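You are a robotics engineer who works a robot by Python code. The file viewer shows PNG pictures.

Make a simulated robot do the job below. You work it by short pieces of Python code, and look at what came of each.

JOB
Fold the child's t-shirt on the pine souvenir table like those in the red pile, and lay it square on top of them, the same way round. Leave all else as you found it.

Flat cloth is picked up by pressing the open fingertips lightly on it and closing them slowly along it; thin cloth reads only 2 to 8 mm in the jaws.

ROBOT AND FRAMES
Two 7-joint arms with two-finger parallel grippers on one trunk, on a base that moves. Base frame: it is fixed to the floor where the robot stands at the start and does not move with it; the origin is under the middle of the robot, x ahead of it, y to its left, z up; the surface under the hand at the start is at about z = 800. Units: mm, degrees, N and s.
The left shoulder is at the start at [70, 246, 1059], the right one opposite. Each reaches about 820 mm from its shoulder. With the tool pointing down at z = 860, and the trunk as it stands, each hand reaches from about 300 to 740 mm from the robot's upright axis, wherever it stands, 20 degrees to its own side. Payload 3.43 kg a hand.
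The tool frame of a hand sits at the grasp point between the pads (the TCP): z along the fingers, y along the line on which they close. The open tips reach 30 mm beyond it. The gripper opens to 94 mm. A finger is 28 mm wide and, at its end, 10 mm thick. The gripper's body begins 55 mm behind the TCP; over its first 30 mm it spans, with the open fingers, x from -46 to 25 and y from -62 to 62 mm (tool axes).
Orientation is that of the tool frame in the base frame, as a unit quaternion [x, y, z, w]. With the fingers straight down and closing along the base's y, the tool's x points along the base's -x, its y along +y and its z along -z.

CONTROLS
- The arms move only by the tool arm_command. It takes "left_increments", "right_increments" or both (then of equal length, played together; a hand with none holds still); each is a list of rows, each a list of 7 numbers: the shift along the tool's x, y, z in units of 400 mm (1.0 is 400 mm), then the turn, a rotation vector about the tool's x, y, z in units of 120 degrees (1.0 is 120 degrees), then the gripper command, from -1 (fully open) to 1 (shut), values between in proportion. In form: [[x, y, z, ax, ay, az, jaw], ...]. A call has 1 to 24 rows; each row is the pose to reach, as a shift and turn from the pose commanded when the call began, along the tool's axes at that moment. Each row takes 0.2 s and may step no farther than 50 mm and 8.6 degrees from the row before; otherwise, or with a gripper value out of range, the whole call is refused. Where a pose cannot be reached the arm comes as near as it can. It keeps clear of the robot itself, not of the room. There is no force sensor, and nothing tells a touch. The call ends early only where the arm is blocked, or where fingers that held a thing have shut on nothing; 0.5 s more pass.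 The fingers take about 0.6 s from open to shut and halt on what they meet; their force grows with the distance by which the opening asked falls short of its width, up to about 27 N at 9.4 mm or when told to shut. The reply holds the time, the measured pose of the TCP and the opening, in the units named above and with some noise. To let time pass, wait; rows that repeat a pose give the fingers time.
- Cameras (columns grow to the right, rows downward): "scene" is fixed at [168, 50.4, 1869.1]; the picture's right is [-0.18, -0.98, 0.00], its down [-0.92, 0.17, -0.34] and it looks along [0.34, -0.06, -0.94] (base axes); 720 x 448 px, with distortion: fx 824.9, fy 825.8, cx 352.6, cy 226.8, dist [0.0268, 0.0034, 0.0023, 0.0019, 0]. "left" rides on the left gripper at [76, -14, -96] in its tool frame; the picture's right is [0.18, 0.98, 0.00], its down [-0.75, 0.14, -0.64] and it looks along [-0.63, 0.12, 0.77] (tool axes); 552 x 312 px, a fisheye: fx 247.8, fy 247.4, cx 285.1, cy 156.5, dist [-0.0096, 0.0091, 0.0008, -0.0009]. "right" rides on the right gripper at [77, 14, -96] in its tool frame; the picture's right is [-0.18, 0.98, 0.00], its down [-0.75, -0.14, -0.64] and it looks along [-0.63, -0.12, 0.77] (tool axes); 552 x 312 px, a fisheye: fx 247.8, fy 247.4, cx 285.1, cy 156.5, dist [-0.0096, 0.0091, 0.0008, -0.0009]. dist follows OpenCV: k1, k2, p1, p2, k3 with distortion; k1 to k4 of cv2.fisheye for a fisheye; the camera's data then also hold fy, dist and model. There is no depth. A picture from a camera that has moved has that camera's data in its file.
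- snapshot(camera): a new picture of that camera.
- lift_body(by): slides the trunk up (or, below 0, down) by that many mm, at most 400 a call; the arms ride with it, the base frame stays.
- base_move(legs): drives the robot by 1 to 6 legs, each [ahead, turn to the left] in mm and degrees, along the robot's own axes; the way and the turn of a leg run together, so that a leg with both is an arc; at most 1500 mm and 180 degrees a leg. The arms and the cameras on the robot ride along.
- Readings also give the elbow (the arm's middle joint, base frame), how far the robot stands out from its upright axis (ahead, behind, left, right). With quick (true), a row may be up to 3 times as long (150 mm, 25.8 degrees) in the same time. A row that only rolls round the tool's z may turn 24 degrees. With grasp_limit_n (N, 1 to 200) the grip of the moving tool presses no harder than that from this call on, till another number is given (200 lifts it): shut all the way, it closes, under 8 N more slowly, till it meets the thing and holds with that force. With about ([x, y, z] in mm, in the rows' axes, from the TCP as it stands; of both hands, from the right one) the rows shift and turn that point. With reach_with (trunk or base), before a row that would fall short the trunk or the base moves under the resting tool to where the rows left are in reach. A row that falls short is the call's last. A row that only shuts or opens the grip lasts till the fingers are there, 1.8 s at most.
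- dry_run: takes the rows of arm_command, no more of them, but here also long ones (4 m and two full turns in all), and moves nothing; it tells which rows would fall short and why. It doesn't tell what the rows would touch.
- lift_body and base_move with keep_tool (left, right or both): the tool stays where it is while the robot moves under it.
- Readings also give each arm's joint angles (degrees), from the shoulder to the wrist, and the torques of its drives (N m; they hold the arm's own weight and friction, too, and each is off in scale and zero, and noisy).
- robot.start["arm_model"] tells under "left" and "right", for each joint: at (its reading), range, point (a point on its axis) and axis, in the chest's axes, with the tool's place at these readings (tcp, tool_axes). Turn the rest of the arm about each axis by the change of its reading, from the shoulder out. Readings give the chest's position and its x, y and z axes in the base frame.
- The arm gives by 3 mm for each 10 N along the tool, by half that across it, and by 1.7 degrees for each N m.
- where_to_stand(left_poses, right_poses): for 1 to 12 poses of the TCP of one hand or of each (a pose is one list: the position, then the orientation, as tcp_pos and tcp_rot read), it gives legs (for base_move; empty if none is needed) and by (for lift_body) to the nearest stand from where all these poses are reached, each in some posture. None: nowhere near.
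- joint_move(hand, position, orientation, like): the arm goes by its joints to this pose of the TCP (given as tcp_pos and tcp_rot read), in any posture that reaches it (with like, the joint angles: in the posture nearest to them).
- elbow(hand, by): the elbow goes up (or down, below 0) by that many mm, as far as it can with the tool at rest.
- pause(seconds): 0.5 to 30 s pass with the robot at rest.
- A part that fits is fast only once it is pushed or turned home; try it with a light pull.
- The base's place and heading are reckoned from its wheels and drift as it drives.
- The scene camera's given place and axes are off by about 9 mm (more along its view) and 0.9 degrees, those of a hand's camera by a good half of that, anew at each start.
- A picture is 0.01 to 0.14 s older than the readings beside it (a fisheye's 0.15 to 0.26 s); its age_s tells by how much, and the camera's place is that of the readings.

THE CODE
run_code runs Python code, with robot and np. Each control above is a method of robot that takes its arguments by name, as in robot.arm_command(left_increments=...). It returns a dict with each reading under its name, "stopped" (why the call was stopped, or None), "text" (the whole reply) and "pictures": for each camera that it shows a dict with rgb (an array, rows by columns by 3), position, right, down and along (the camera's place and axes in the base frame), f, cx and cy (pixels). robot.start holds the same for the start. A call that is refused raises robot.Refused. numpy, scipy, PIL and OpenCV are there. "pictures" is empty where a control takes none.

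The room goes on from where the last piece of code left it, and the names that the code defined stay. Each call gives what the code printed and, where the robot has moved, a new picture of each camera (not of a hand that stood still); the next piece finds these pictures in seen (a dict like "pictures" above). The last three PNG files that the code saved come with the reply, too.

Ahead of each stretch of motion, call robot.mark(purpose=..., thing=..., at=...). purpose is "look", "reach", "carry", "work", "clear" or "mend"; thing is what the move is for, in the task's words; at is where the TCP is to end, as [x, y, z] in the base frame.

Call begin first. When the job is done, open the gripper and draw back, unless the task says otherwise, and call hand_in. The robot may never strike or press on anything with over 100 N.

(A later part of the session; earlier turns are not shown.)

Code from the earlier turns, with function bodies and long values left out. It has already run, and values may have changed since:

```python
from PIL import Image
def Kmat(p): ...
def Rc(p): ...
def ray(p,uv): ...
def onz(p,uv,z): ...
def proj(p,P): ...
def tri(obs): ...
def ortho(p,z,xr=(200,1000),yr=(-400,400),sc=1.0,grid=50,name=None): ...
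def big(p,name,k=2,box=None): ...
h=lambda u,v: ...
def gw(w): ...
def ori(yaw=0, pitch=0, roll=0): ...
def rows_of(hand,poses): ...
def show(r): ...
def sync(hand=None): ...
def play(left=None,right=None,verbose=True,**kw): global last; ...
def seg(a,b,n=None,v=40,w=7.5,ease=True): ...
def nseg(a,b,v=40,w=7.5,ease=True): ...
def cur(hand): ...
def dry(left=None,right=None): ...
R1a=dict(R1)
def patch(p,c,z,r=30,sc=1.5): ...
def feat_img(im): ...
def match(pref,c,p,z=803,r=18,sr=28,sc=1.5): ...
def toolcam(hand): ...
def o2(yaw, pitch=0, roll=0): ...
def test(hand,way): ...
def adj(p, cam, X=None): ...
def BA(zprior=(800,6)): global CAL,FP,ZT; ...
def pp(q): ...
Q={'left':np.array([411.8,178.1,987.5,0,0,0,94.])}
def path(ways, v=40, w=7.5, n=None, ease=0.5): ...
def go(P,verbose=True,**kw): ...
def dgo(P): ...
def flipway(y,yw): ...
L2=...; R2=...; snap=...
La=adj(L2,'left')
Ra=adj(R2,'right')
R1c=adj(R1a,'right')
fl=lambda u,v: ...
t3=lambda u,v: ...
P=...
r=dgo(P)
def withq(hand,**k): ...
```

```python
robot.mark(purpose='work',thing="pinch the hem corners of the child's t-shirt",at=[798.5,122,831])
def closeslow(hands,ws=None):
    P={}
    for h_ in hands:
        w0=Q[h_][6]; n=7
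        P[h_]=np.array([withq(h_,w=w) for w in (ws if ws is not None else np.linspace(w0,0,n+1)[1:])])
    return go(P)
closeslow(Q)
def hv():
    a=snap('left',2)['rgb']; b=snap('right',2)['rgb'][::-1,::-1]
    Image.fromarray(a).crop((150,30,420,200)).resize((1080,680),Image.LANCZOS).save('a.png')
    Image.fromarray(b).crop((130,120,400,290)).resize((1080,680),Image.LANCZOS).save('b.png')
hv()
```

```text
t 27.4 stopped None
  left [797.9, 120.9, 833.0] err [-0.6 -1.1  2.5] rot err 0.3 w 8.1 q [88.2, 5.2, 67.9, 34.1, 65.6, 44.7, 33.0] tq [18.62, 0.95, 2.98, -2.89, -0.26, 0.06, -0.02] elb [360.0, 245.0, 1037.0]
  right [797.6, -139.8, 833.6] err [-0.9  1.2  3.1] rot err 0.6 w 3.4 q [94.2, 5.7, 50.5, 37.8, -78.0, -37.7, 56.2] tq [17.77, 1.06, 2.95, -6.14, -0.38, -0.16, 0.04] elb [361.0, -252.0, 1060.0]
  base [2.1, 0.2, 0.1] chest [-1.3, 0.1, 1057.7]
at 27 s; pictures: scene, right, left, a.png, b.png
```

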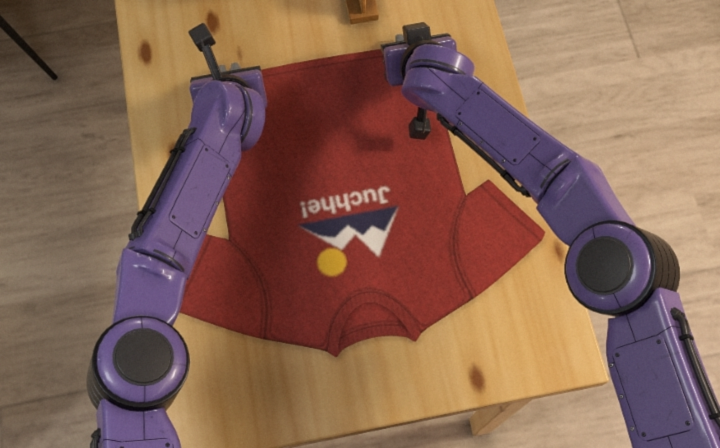

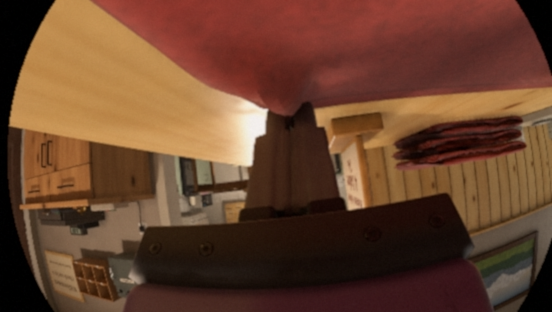

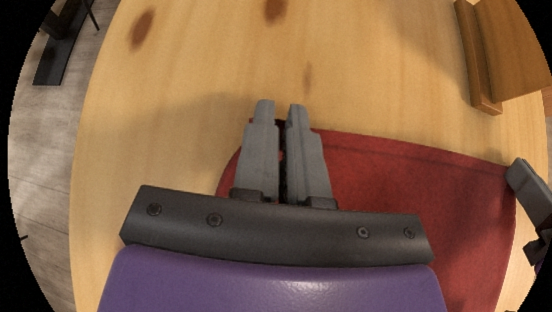

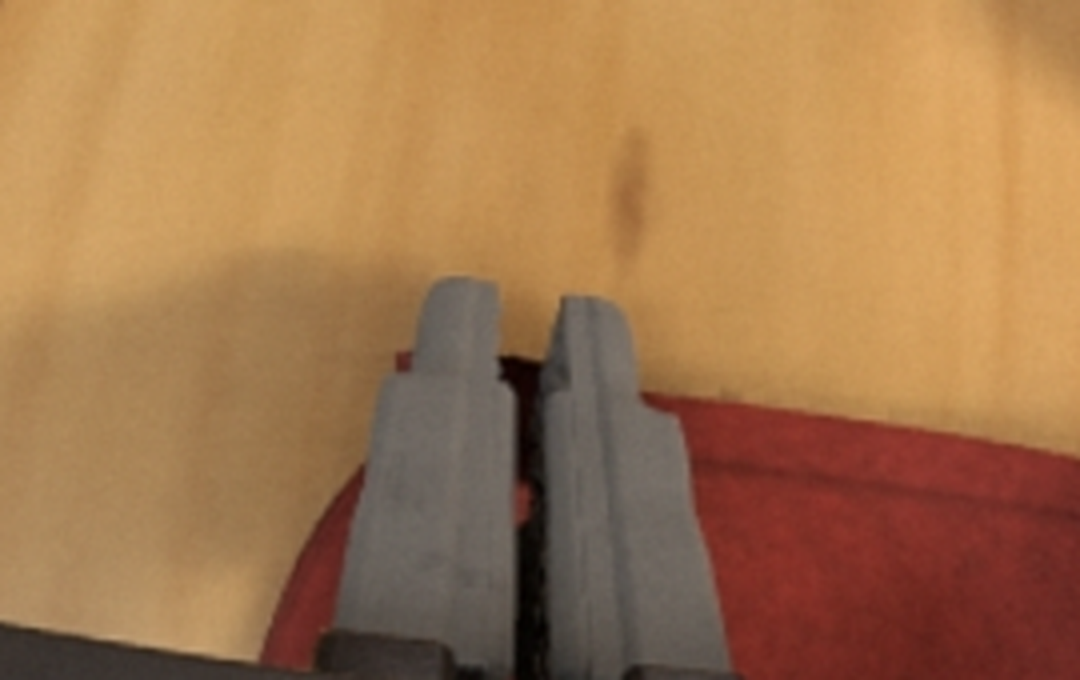

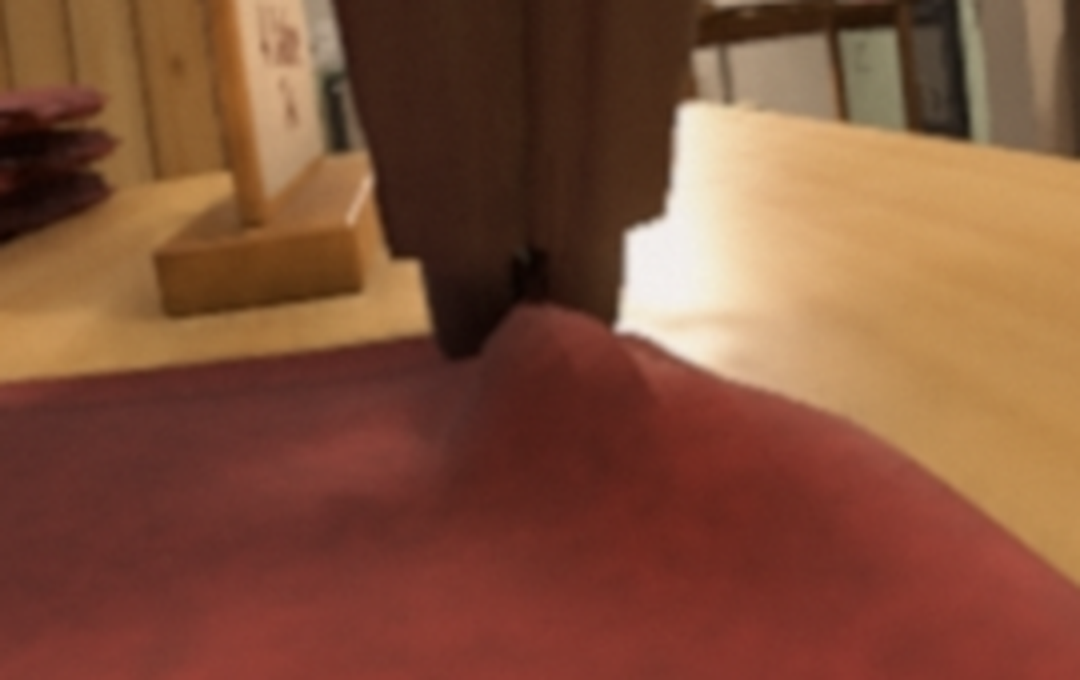

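```python
P=path({'left':[[795,119,900,180,48,0,0],[785,118,1080,180,58,0,0],[770,118,1270,180,70,0,0]],'right':[[795,-138,900,0,48,0,0],[785,-137,1080,0,58,0,0],[770,-137,1270,0,70,0,0]]},v=28,w=6)
r=dgo(P)
if 'every row' in r['text']:
    robot.mark(purpose='work',thing="turn the child's t-shirt face down",at=[770,118,1270])
    go(P)
    big(snap('scene',2),'a.png',2)
```

```text
every row is in reach
t 31.4 stopped None
  left [770.1, 117.6, 1269.9] err [ 0.1 -0.4 -0.1] rot err 0.3 w 3.4 q [124.5, 9.4, 73.3, 42.0, 64.2, 58.3, 26.1] tq [19.84, 1.93, 3.88, -5.02, -0.83, -0.71, 0.07] elb [314.0, 265.0, 1216.0]
  right [770.7, -137.2, 1269.4] err [ 0.7 -0.2 -0.6] rot err 0.3 w 3.4 q [129.3, 10.6, 61.2, 44.6, -75.7, -52.4, 55.6] tq [18.52, 1.59, 3.97, -7.31, -0.92, 0.34, 0.11] elb [303.0, -274.0, 1231.0]
  base [2.1, 0.2, 0.1] chest [0.4, -0.1, 1058.9]
at 31 s; pictures: scene, right, left, a.png
```

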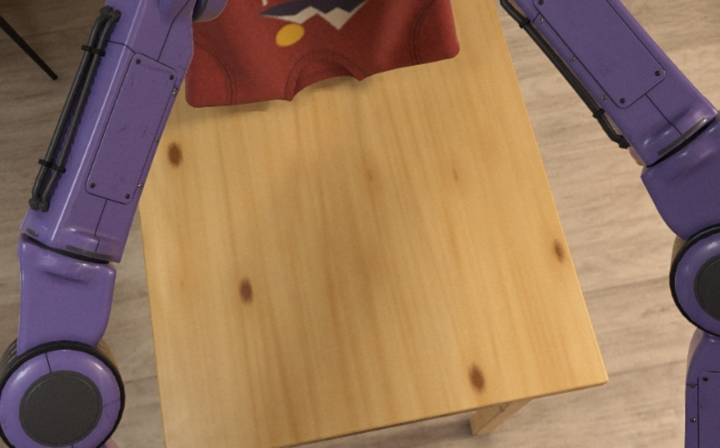

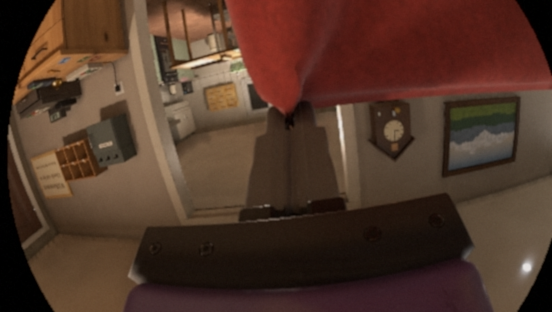

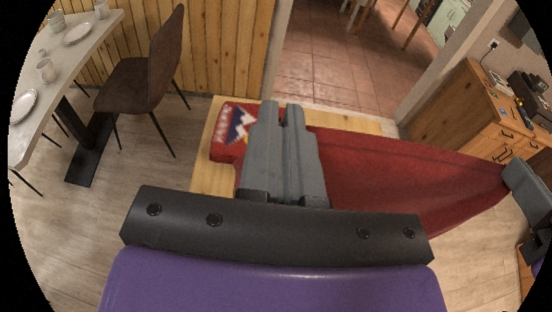

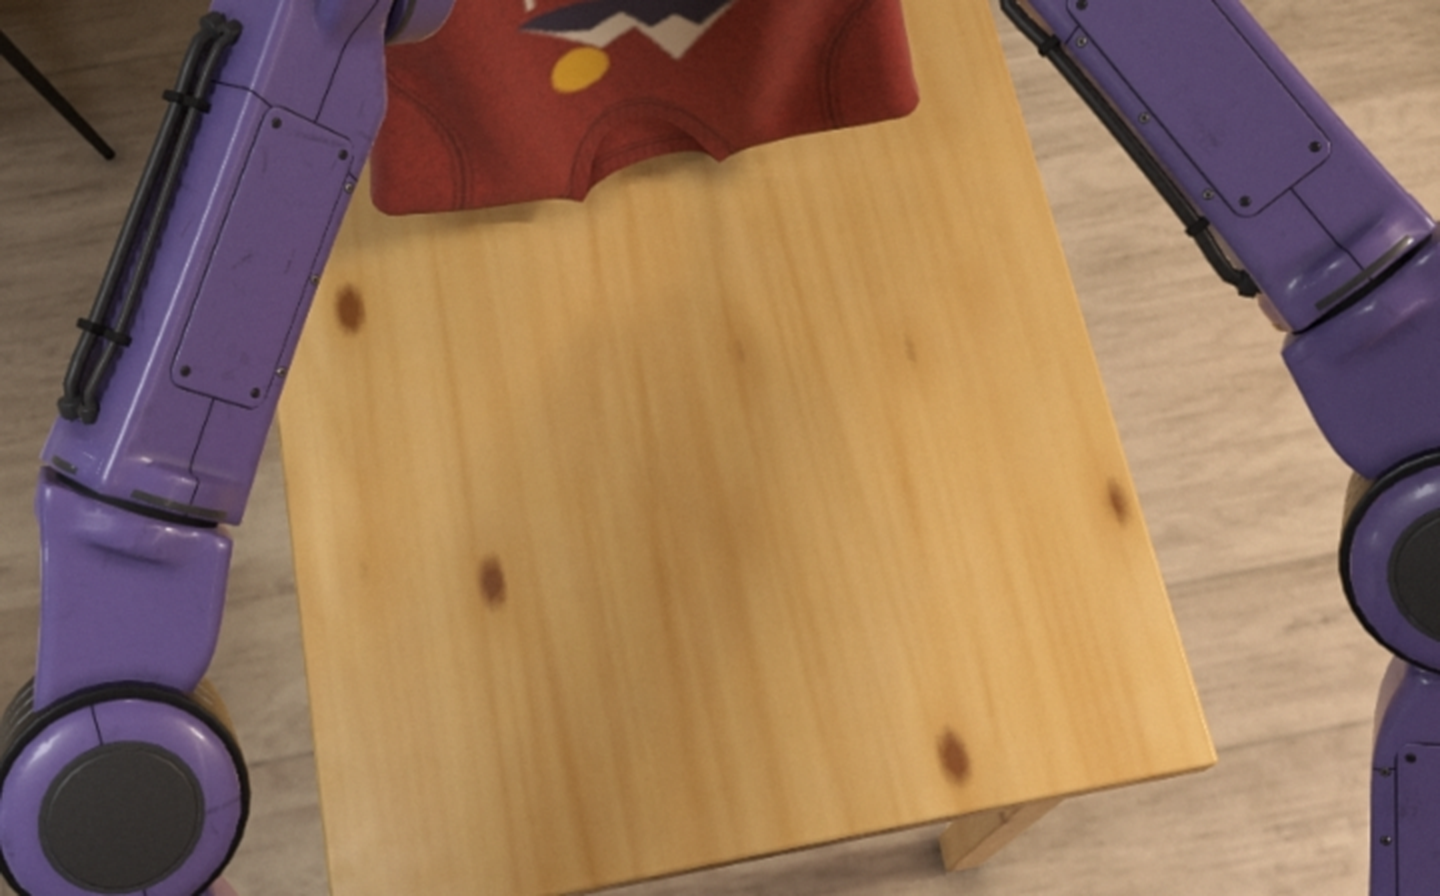

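```python
Sa=adj(seen['scene'],'scene'); print(onz(Sa,[h(584,201),h(722,161)],809))
def both(x,z,T,w=0,yl=118,yr=-137): return [x,yl,z,180,T,0,w],[x,yr,z,0,T,0,w]
def two(*ws): return {'left':[w[0] for w in ws],'right':[w[1] for w in ws]}
P=path(two(both(730,1250,67),both(640,1165,57),both(530,1050,42)),v=24,w=6)
r=dgo(path(two(both(730,1250,67),both(640,1165,57),both(530,1050,42),both(400,915,22),both(352,850,12),both(310,850,0)),n=24))
print(len(P['left']))
robot.mark(purpose='work',thing="lay the child's t-shirt face down",at=[352,118,850])
go(P)
big(snap('scene',2),'a.png',2)
```

```text
[[759.03221927  37.94421844 809.        ]
 [771.20310932 -66.77209799 809.        ]]
every row is in reach
15
t 37.2 stopped None
  left [529.9, 118.1, 1049.9] err [-0.1  0.1 -0.1] rot err 0.1 w 3.4 q [137.9, 39.6, 62.5, 116.6, 60.9, 78.8, 54.9] tq [12.2, -0.39, 6.23, -5.17, -0.63, -0.15, -0.03] elb [241.0, 411.0, 1227.0]
  right [529.8, -136.3, 1049.7] err [-0.2  0.7 -0.3] rot err 0.3 w 3.4 q [150.4, 36.6, 48.7, 117.9, -71.9, -66.7, 94.4] tq [11.72, -1.51, 6.02, -7.55, -0.66, -0.43, 0.08] elb [208.0, -401.0, 1262.0]
  base [2.1, 0.2, 0.1] chest [0.2, 0.1, 1058.1]
at 37 s; pictures: scene, right, left, a.png
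```

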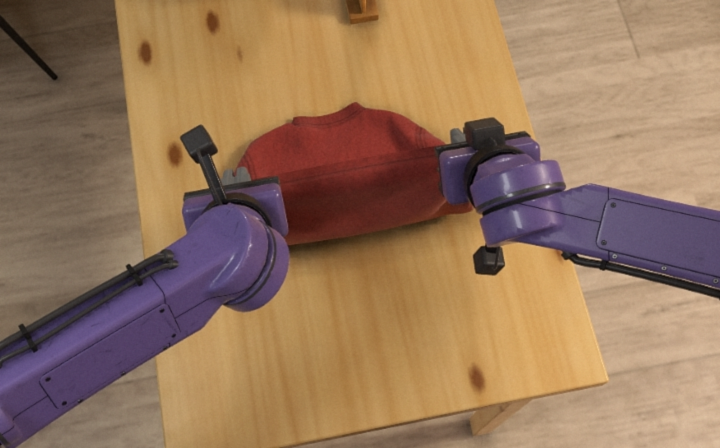

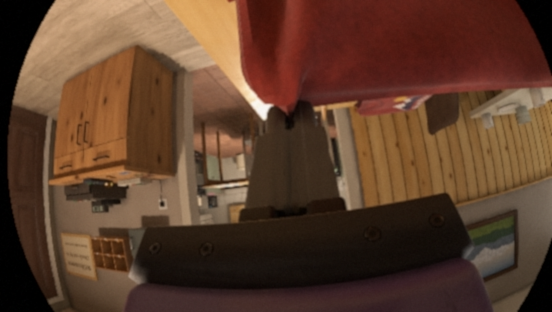

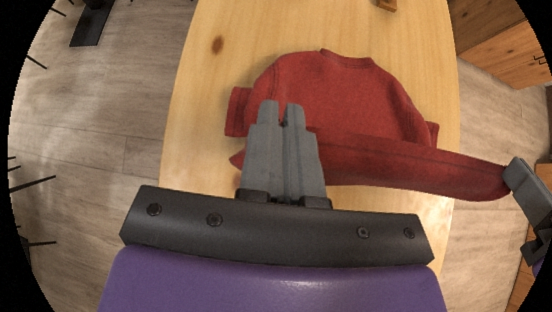

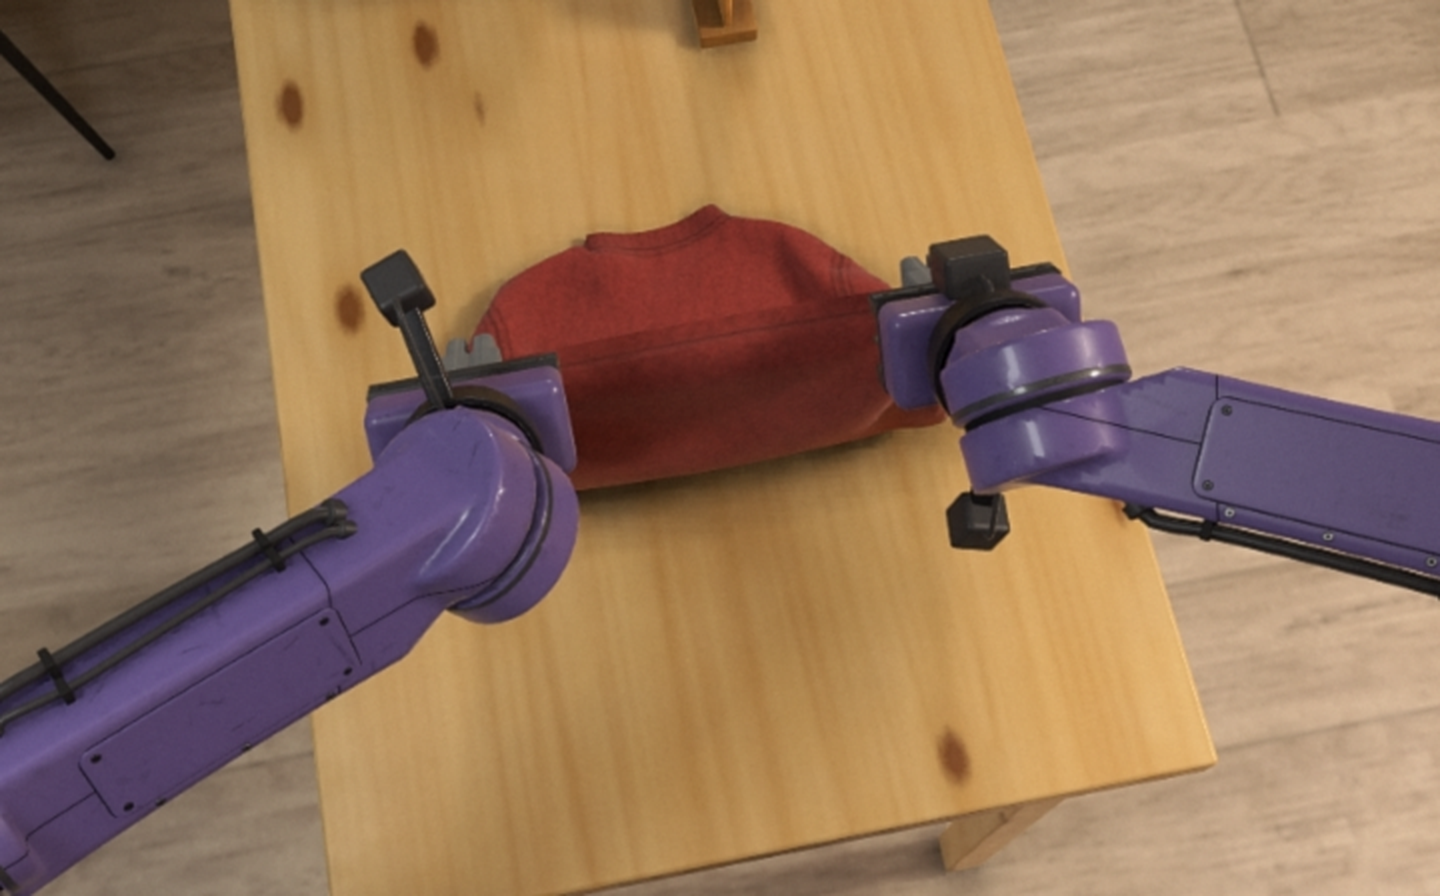

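```python
L4=snap('left',6); big(L4,'a.png',6,(200,30,460,200))
ortho(adj(L4,'left'),803,(450,850),(-300,300),2,name='o0.png')
ortho(adj(snap('scene'),'scene'),803,(450,850),(-300,300),2,name='o1.png')
```

```text
at 37 s; pictures: a.png, o0.png, o1.png
```

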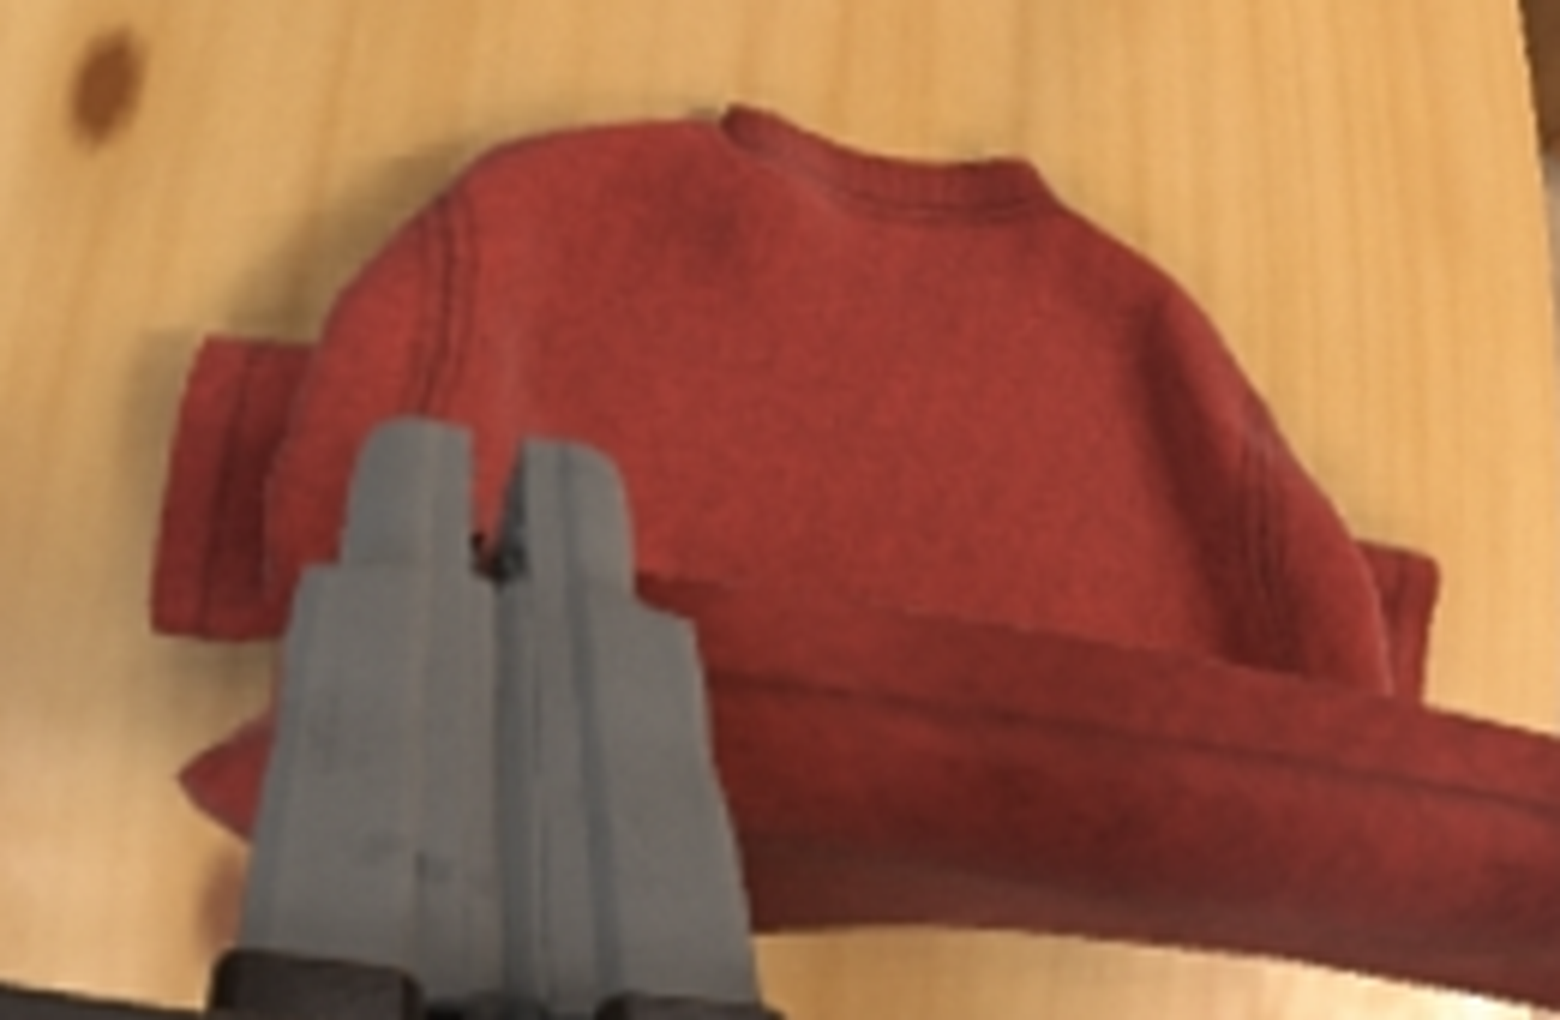

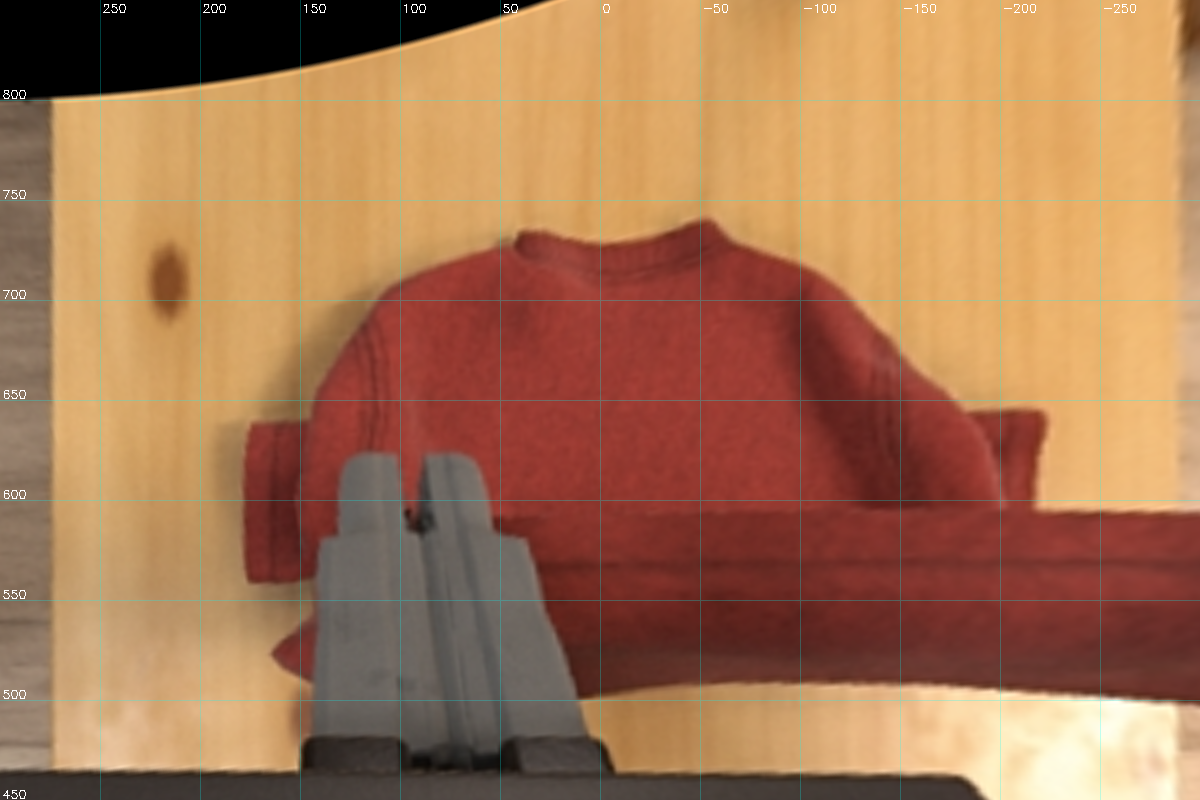

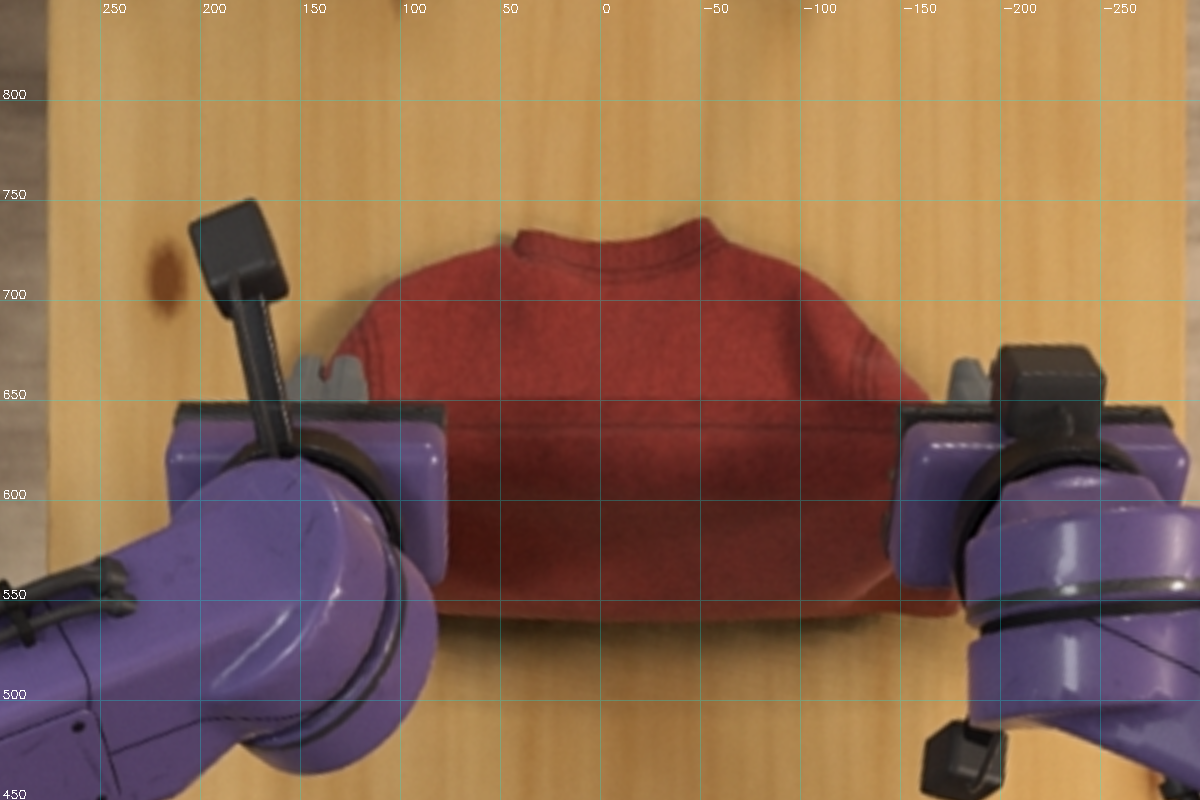

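```python
P=path(two(both(460,960,30),both(400,890,20),both(373,861,14)),v=24,w=6)
r=dgo(P)
if 'every row' in r['text']:
    go(P)
    big(snap('scene',2),'a.png',2)
```

```text
every row is in reach
t 40.3 stopped None
  left [372.8, 117.6, 861.2] err [-0.2 -0.4  0.2] rot err 0.2 w 3.4 q [123.9, 42.3, 56.7, 136.9, 63.9, 78.0, 69.1] tq [10.73, -0.32, 5.52, -1.89, -0.09, 0.21, -0.02] elb [271.0, 423.0, 1174.0]
  right [372.7, -136.6, 861.4] err [-0.3  0.4  0.4] rot err 0.3 w 3.4 q [140.5, 36.6, 41.1, 138.6, -70.9, -61.6, 105.4] tq [9.54, -1.04, 4.96, -4.0, -0.21, -0.23, 0.02] elb [243.0, -403.0, 1232.0]
  base [2.1, 0.2, 0.1] chest [0.1, -0.0, 1058.3]
at 40 s; pictures: scene, right, left, a.png
```

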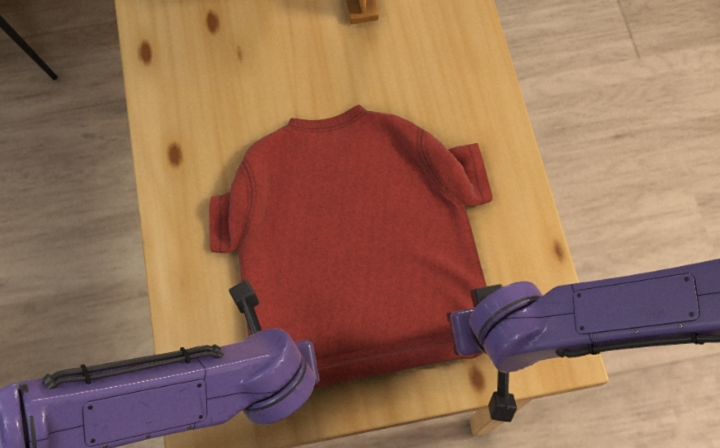

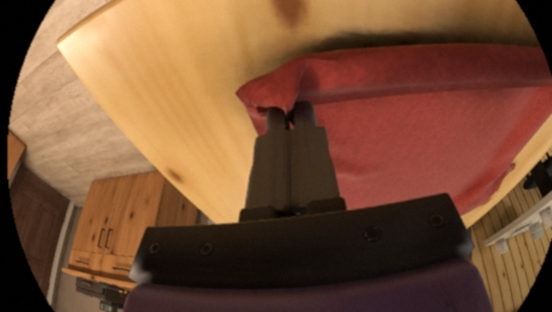

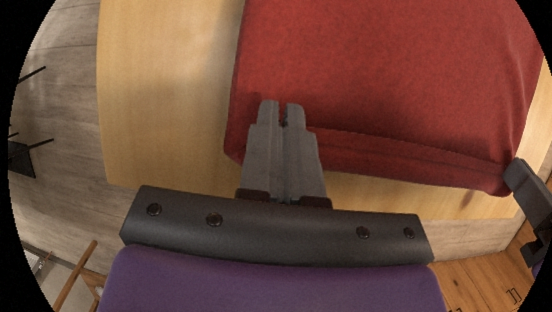

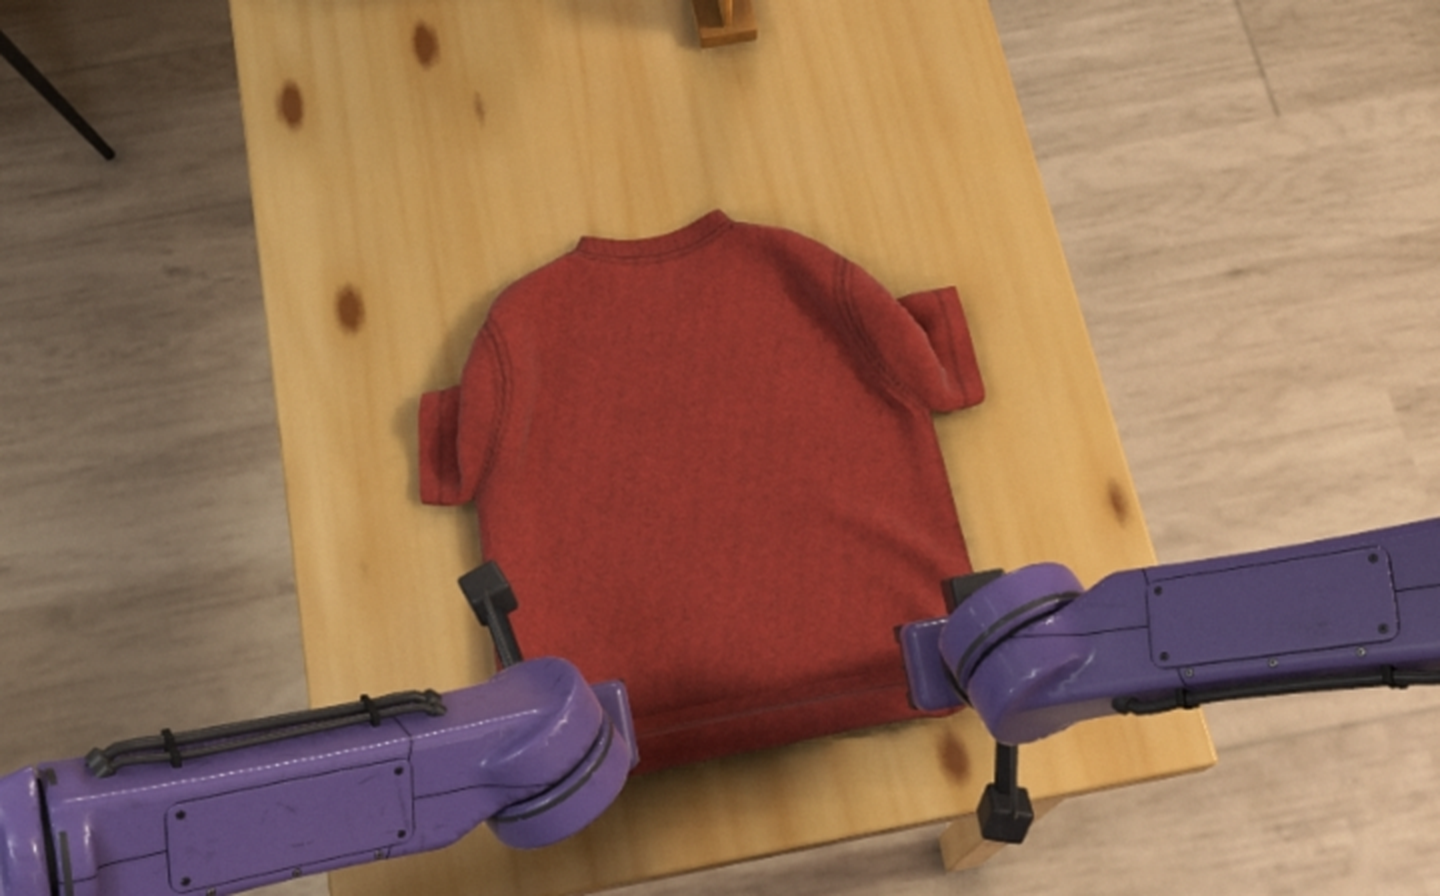

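```python
robot.mark(purpose='clear',thing="hem of the child's t-shirt",at=[345,118,925])
W=[both(368,864,13,20),both(362,868,12,40),both(357,873,10,50),both(352,888,7,50),both(348,910,3,50),both(345,925,0,50)]
P={k:np.array(v,float) for k,v in two(*W).items()}
go(P)
def top(name='o0.png',z=803,xr=(240,800),yr=(-310,300),sc=2):
    global SC
    SC=adj(snap('scene'),'scene'); ortho(SC,z,xr,yr,sc,name=name)
top()
```

```text
t 42.1 stopped None
  left [344.1, 117.7, 925.3] err [-0.9 -0.3  0.3] rot err 0.2 w 50.0 q [128.9, 44.9, 64.4, 132.6, 85.9, 89.7, 52.2] tq [11.1, -1.94, 6.48, -3.45, 0.04, 0.05, -0.05] elb [252.0, 432.0, 1189.0]
  right [344.5, -136.1, 925.1] err [-0.5  0.9  0.1] rot err 0.4 w 49.7 q [146.7, 40.8, 47.0, 134.2, -37.3, -76.5, 91.5] tq [9.6, -2.18, 6.24, -5.69, -0.02, 0.08, 0.05] elb [215.0, -419.0, 1243.0]
  base [2.1, 0.2, 0.1] chest [0.0, 0.1, 1058.7]
at 42 s; pictures: scene, right, left, o0.png
```

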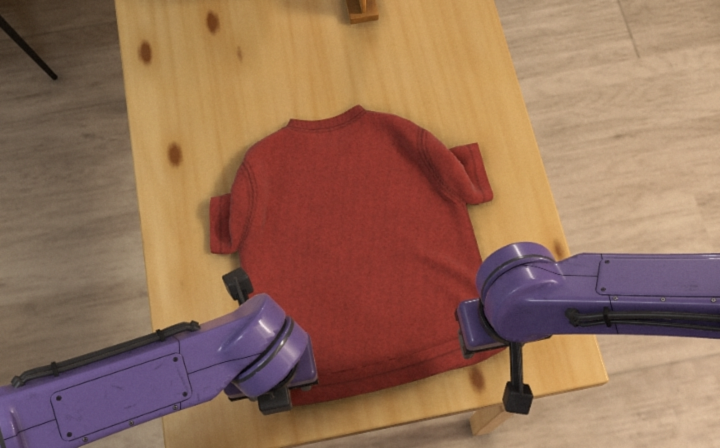

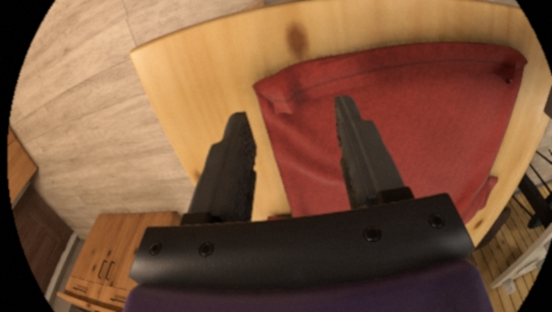

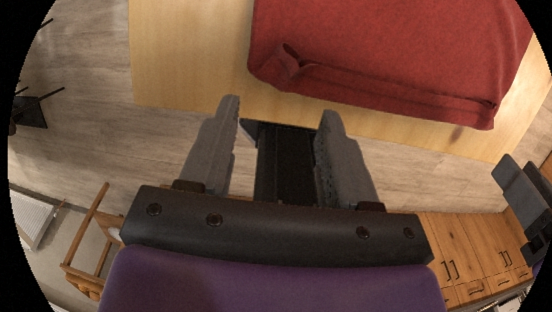

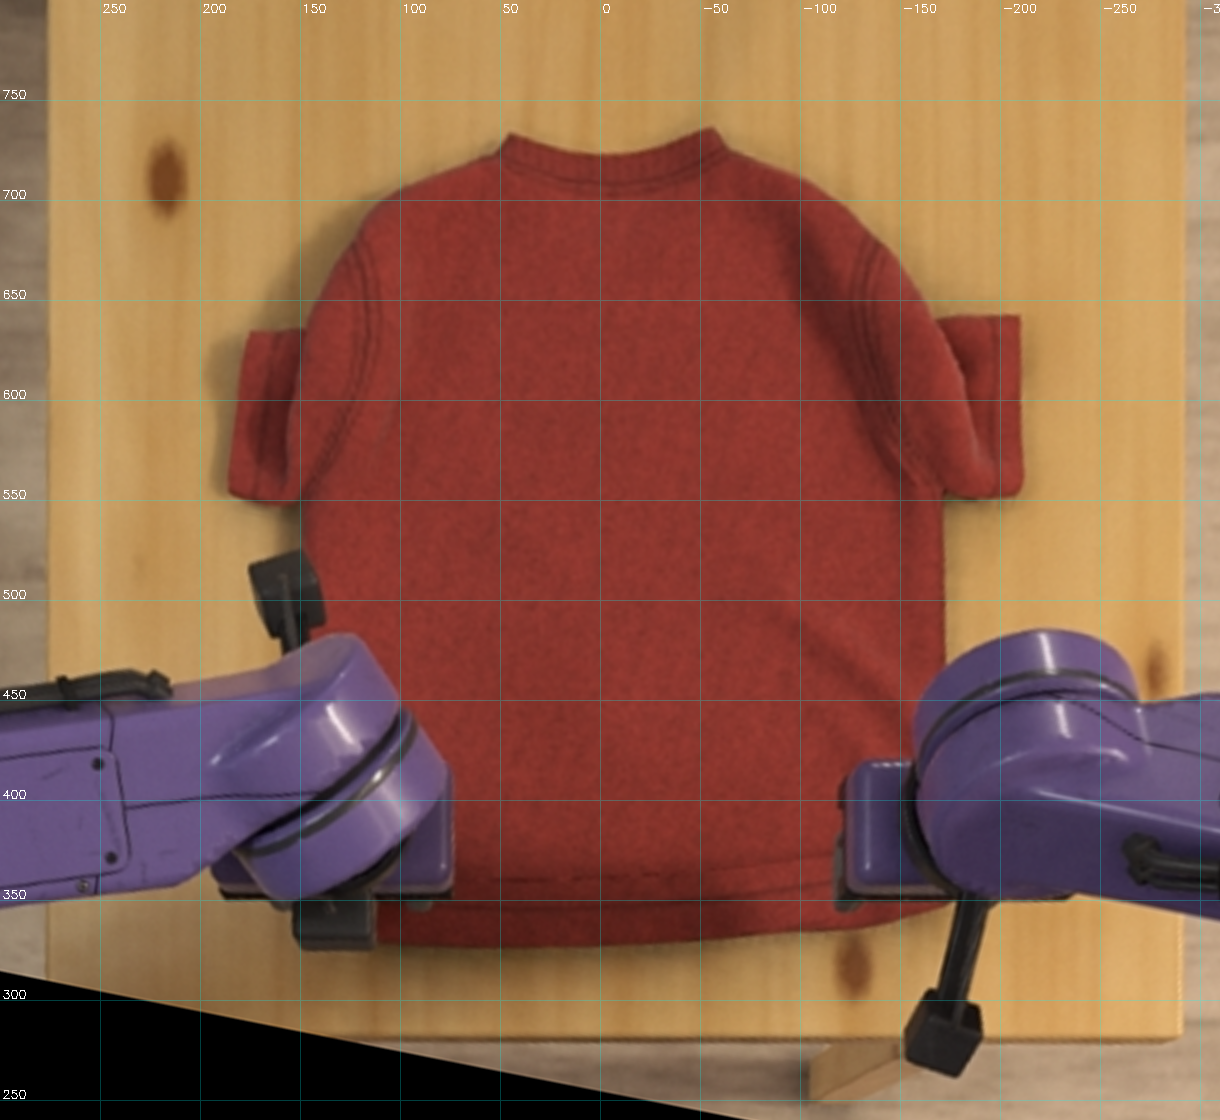

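```python
L5=snap('left',6);R5=snap('right',6)
big(L5,'a.png',5.5,(235,10,515,160))
Image.fromarray(R5['rgb'][::-1,::-1]).crop((10,160,310,290)).resize((1500,650),Image.BICUBIC).save('b.png')
o1=ortho(adj(L5,'left'),808,(270,450),(-220,200),3,grid=20); o2_=ortho(adj(R5,'right'),808,(270,450),(-220,200),3,grid=20)
Image.fromarray(np.vstack([o1,o2_])).save('o0.png')
```

```text
at 42 s; pictures: a.png, b.png, o0.png
```

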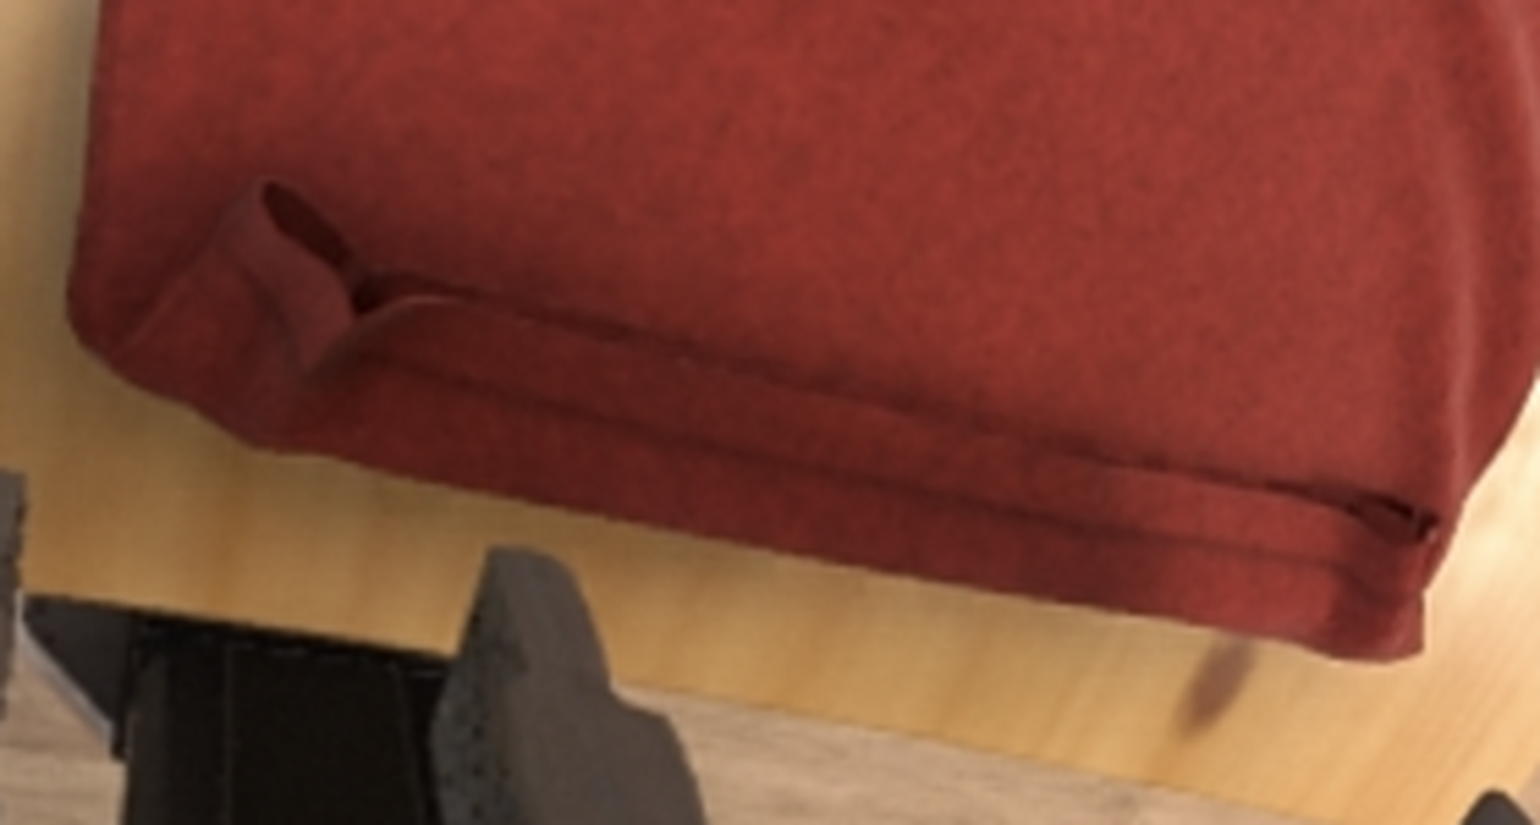

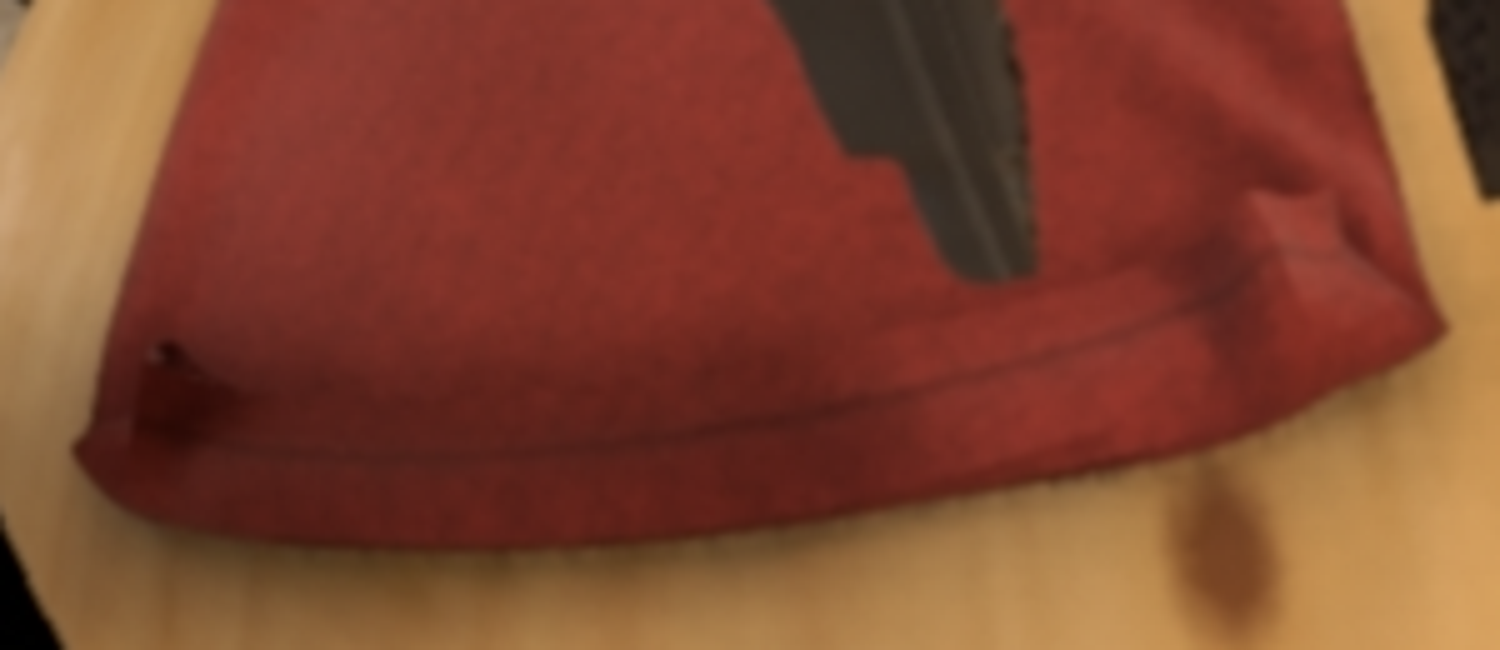

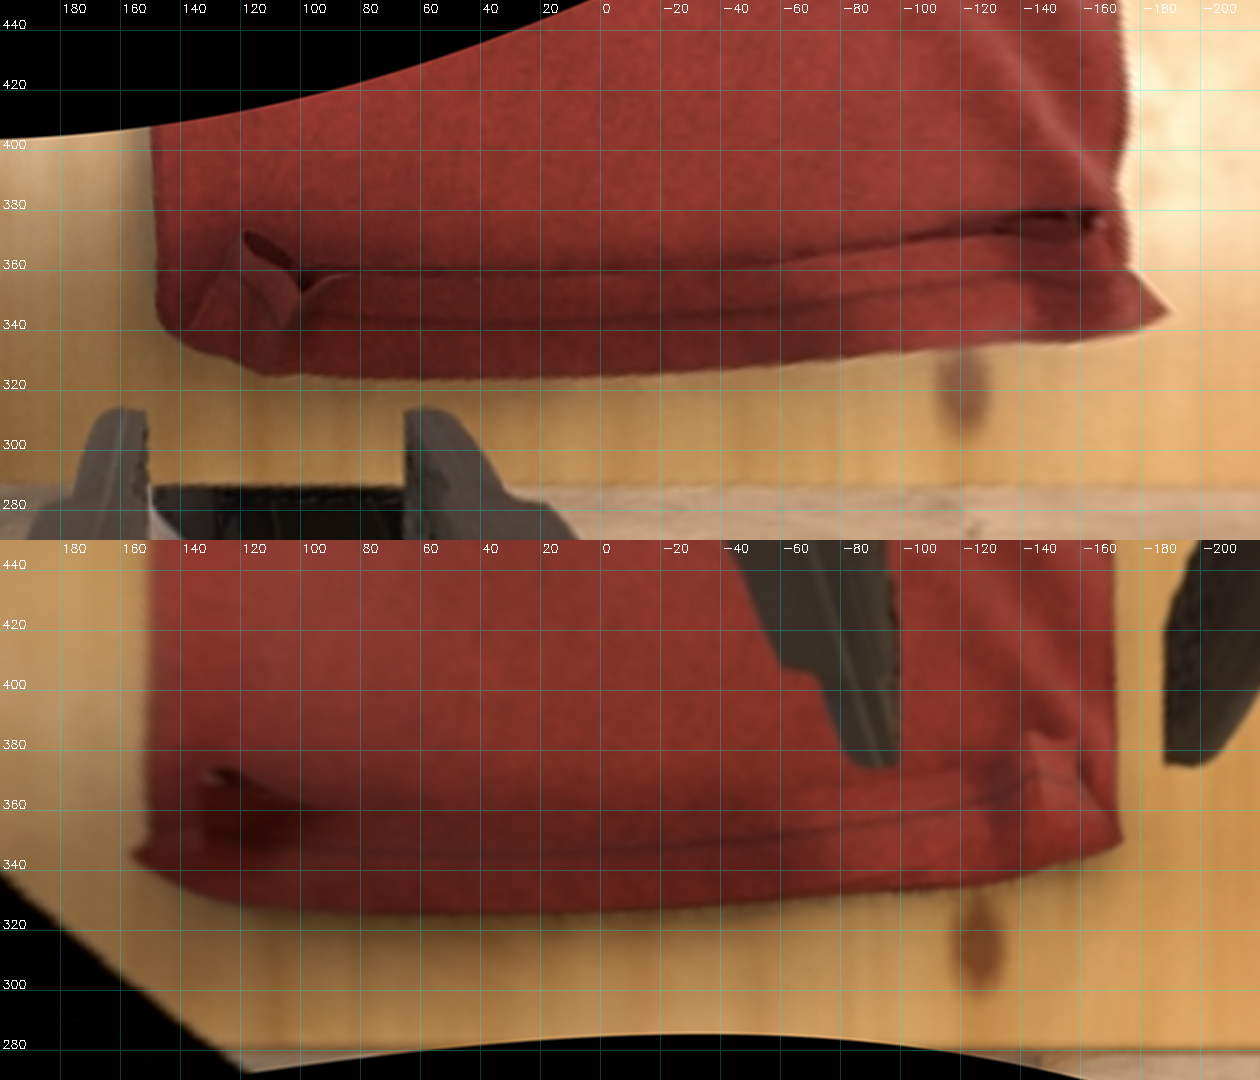

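```python
b=lambda x,z,w=84,dx=6,yl=70,yr=-101:([x,yl,z,180,0,0,w],[x+dx,yr,z,0,0,0,w])
P1=path(two(b(385,885,75,yl=88,yr=-115),b(400,848),b(396,836.5)),v=22)
Q0={k:v.copy() for k,v in Q.items()}
P2=two(*[b(x,836.3) for x in(388,378,367,356,345)])
P={k:np.vstack([P1[k],P2[k]]) for k in P1}
r=dgo({k:np.vstack([P[k],two(b(320,836),b(292,836,dx=0))[k]]) for k in P})
if 'every row' in r['text']:
    robot.mark(purpose='mend',thing="brush open the turned-over hem of the child's t-shirt",at=[292,70,836])
    go(P); big(snap('left'),'a.png',2.5); Image.fromarray(snap('right')['rgb'][::-1,::-1]).resize((1380,780),Image.LANCZOS).save('b.png'); top()
```

```text
every row is in reach
t 45.5 stopped None
  left [345.0, 69.8, 836.6] err [ 0.  -0.2  0.3] rot err 0.3 w 82.1 q [115.6, 31.8, 61.5, 128.2, 77.4, 77.8, 67.1] tq [12.22, 0.18, 6.49, -1.28, -0.08, -0.08, 0.06] elb [310.0, 377.0, 1159.0]
  right [350.9, -101.5, 836.0] err [-0.1 -0.5 -0.3] rot err 0.3 w 84.2 q [132.0, 28.6, 45.4, 130.5, -54.6, -61.6, 97.6] tq [11.08, -0.62, 5.98, -3.99, -0.06, 0.13, 0.05] elb [280.0, -366.0, 1221.0]
  base [2.1, 0.2, 0.1] chest [0.1, 0.0, 1059.3]
at 46 s; pictures: scene, right, left, a.png, b.png, o0.png
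```

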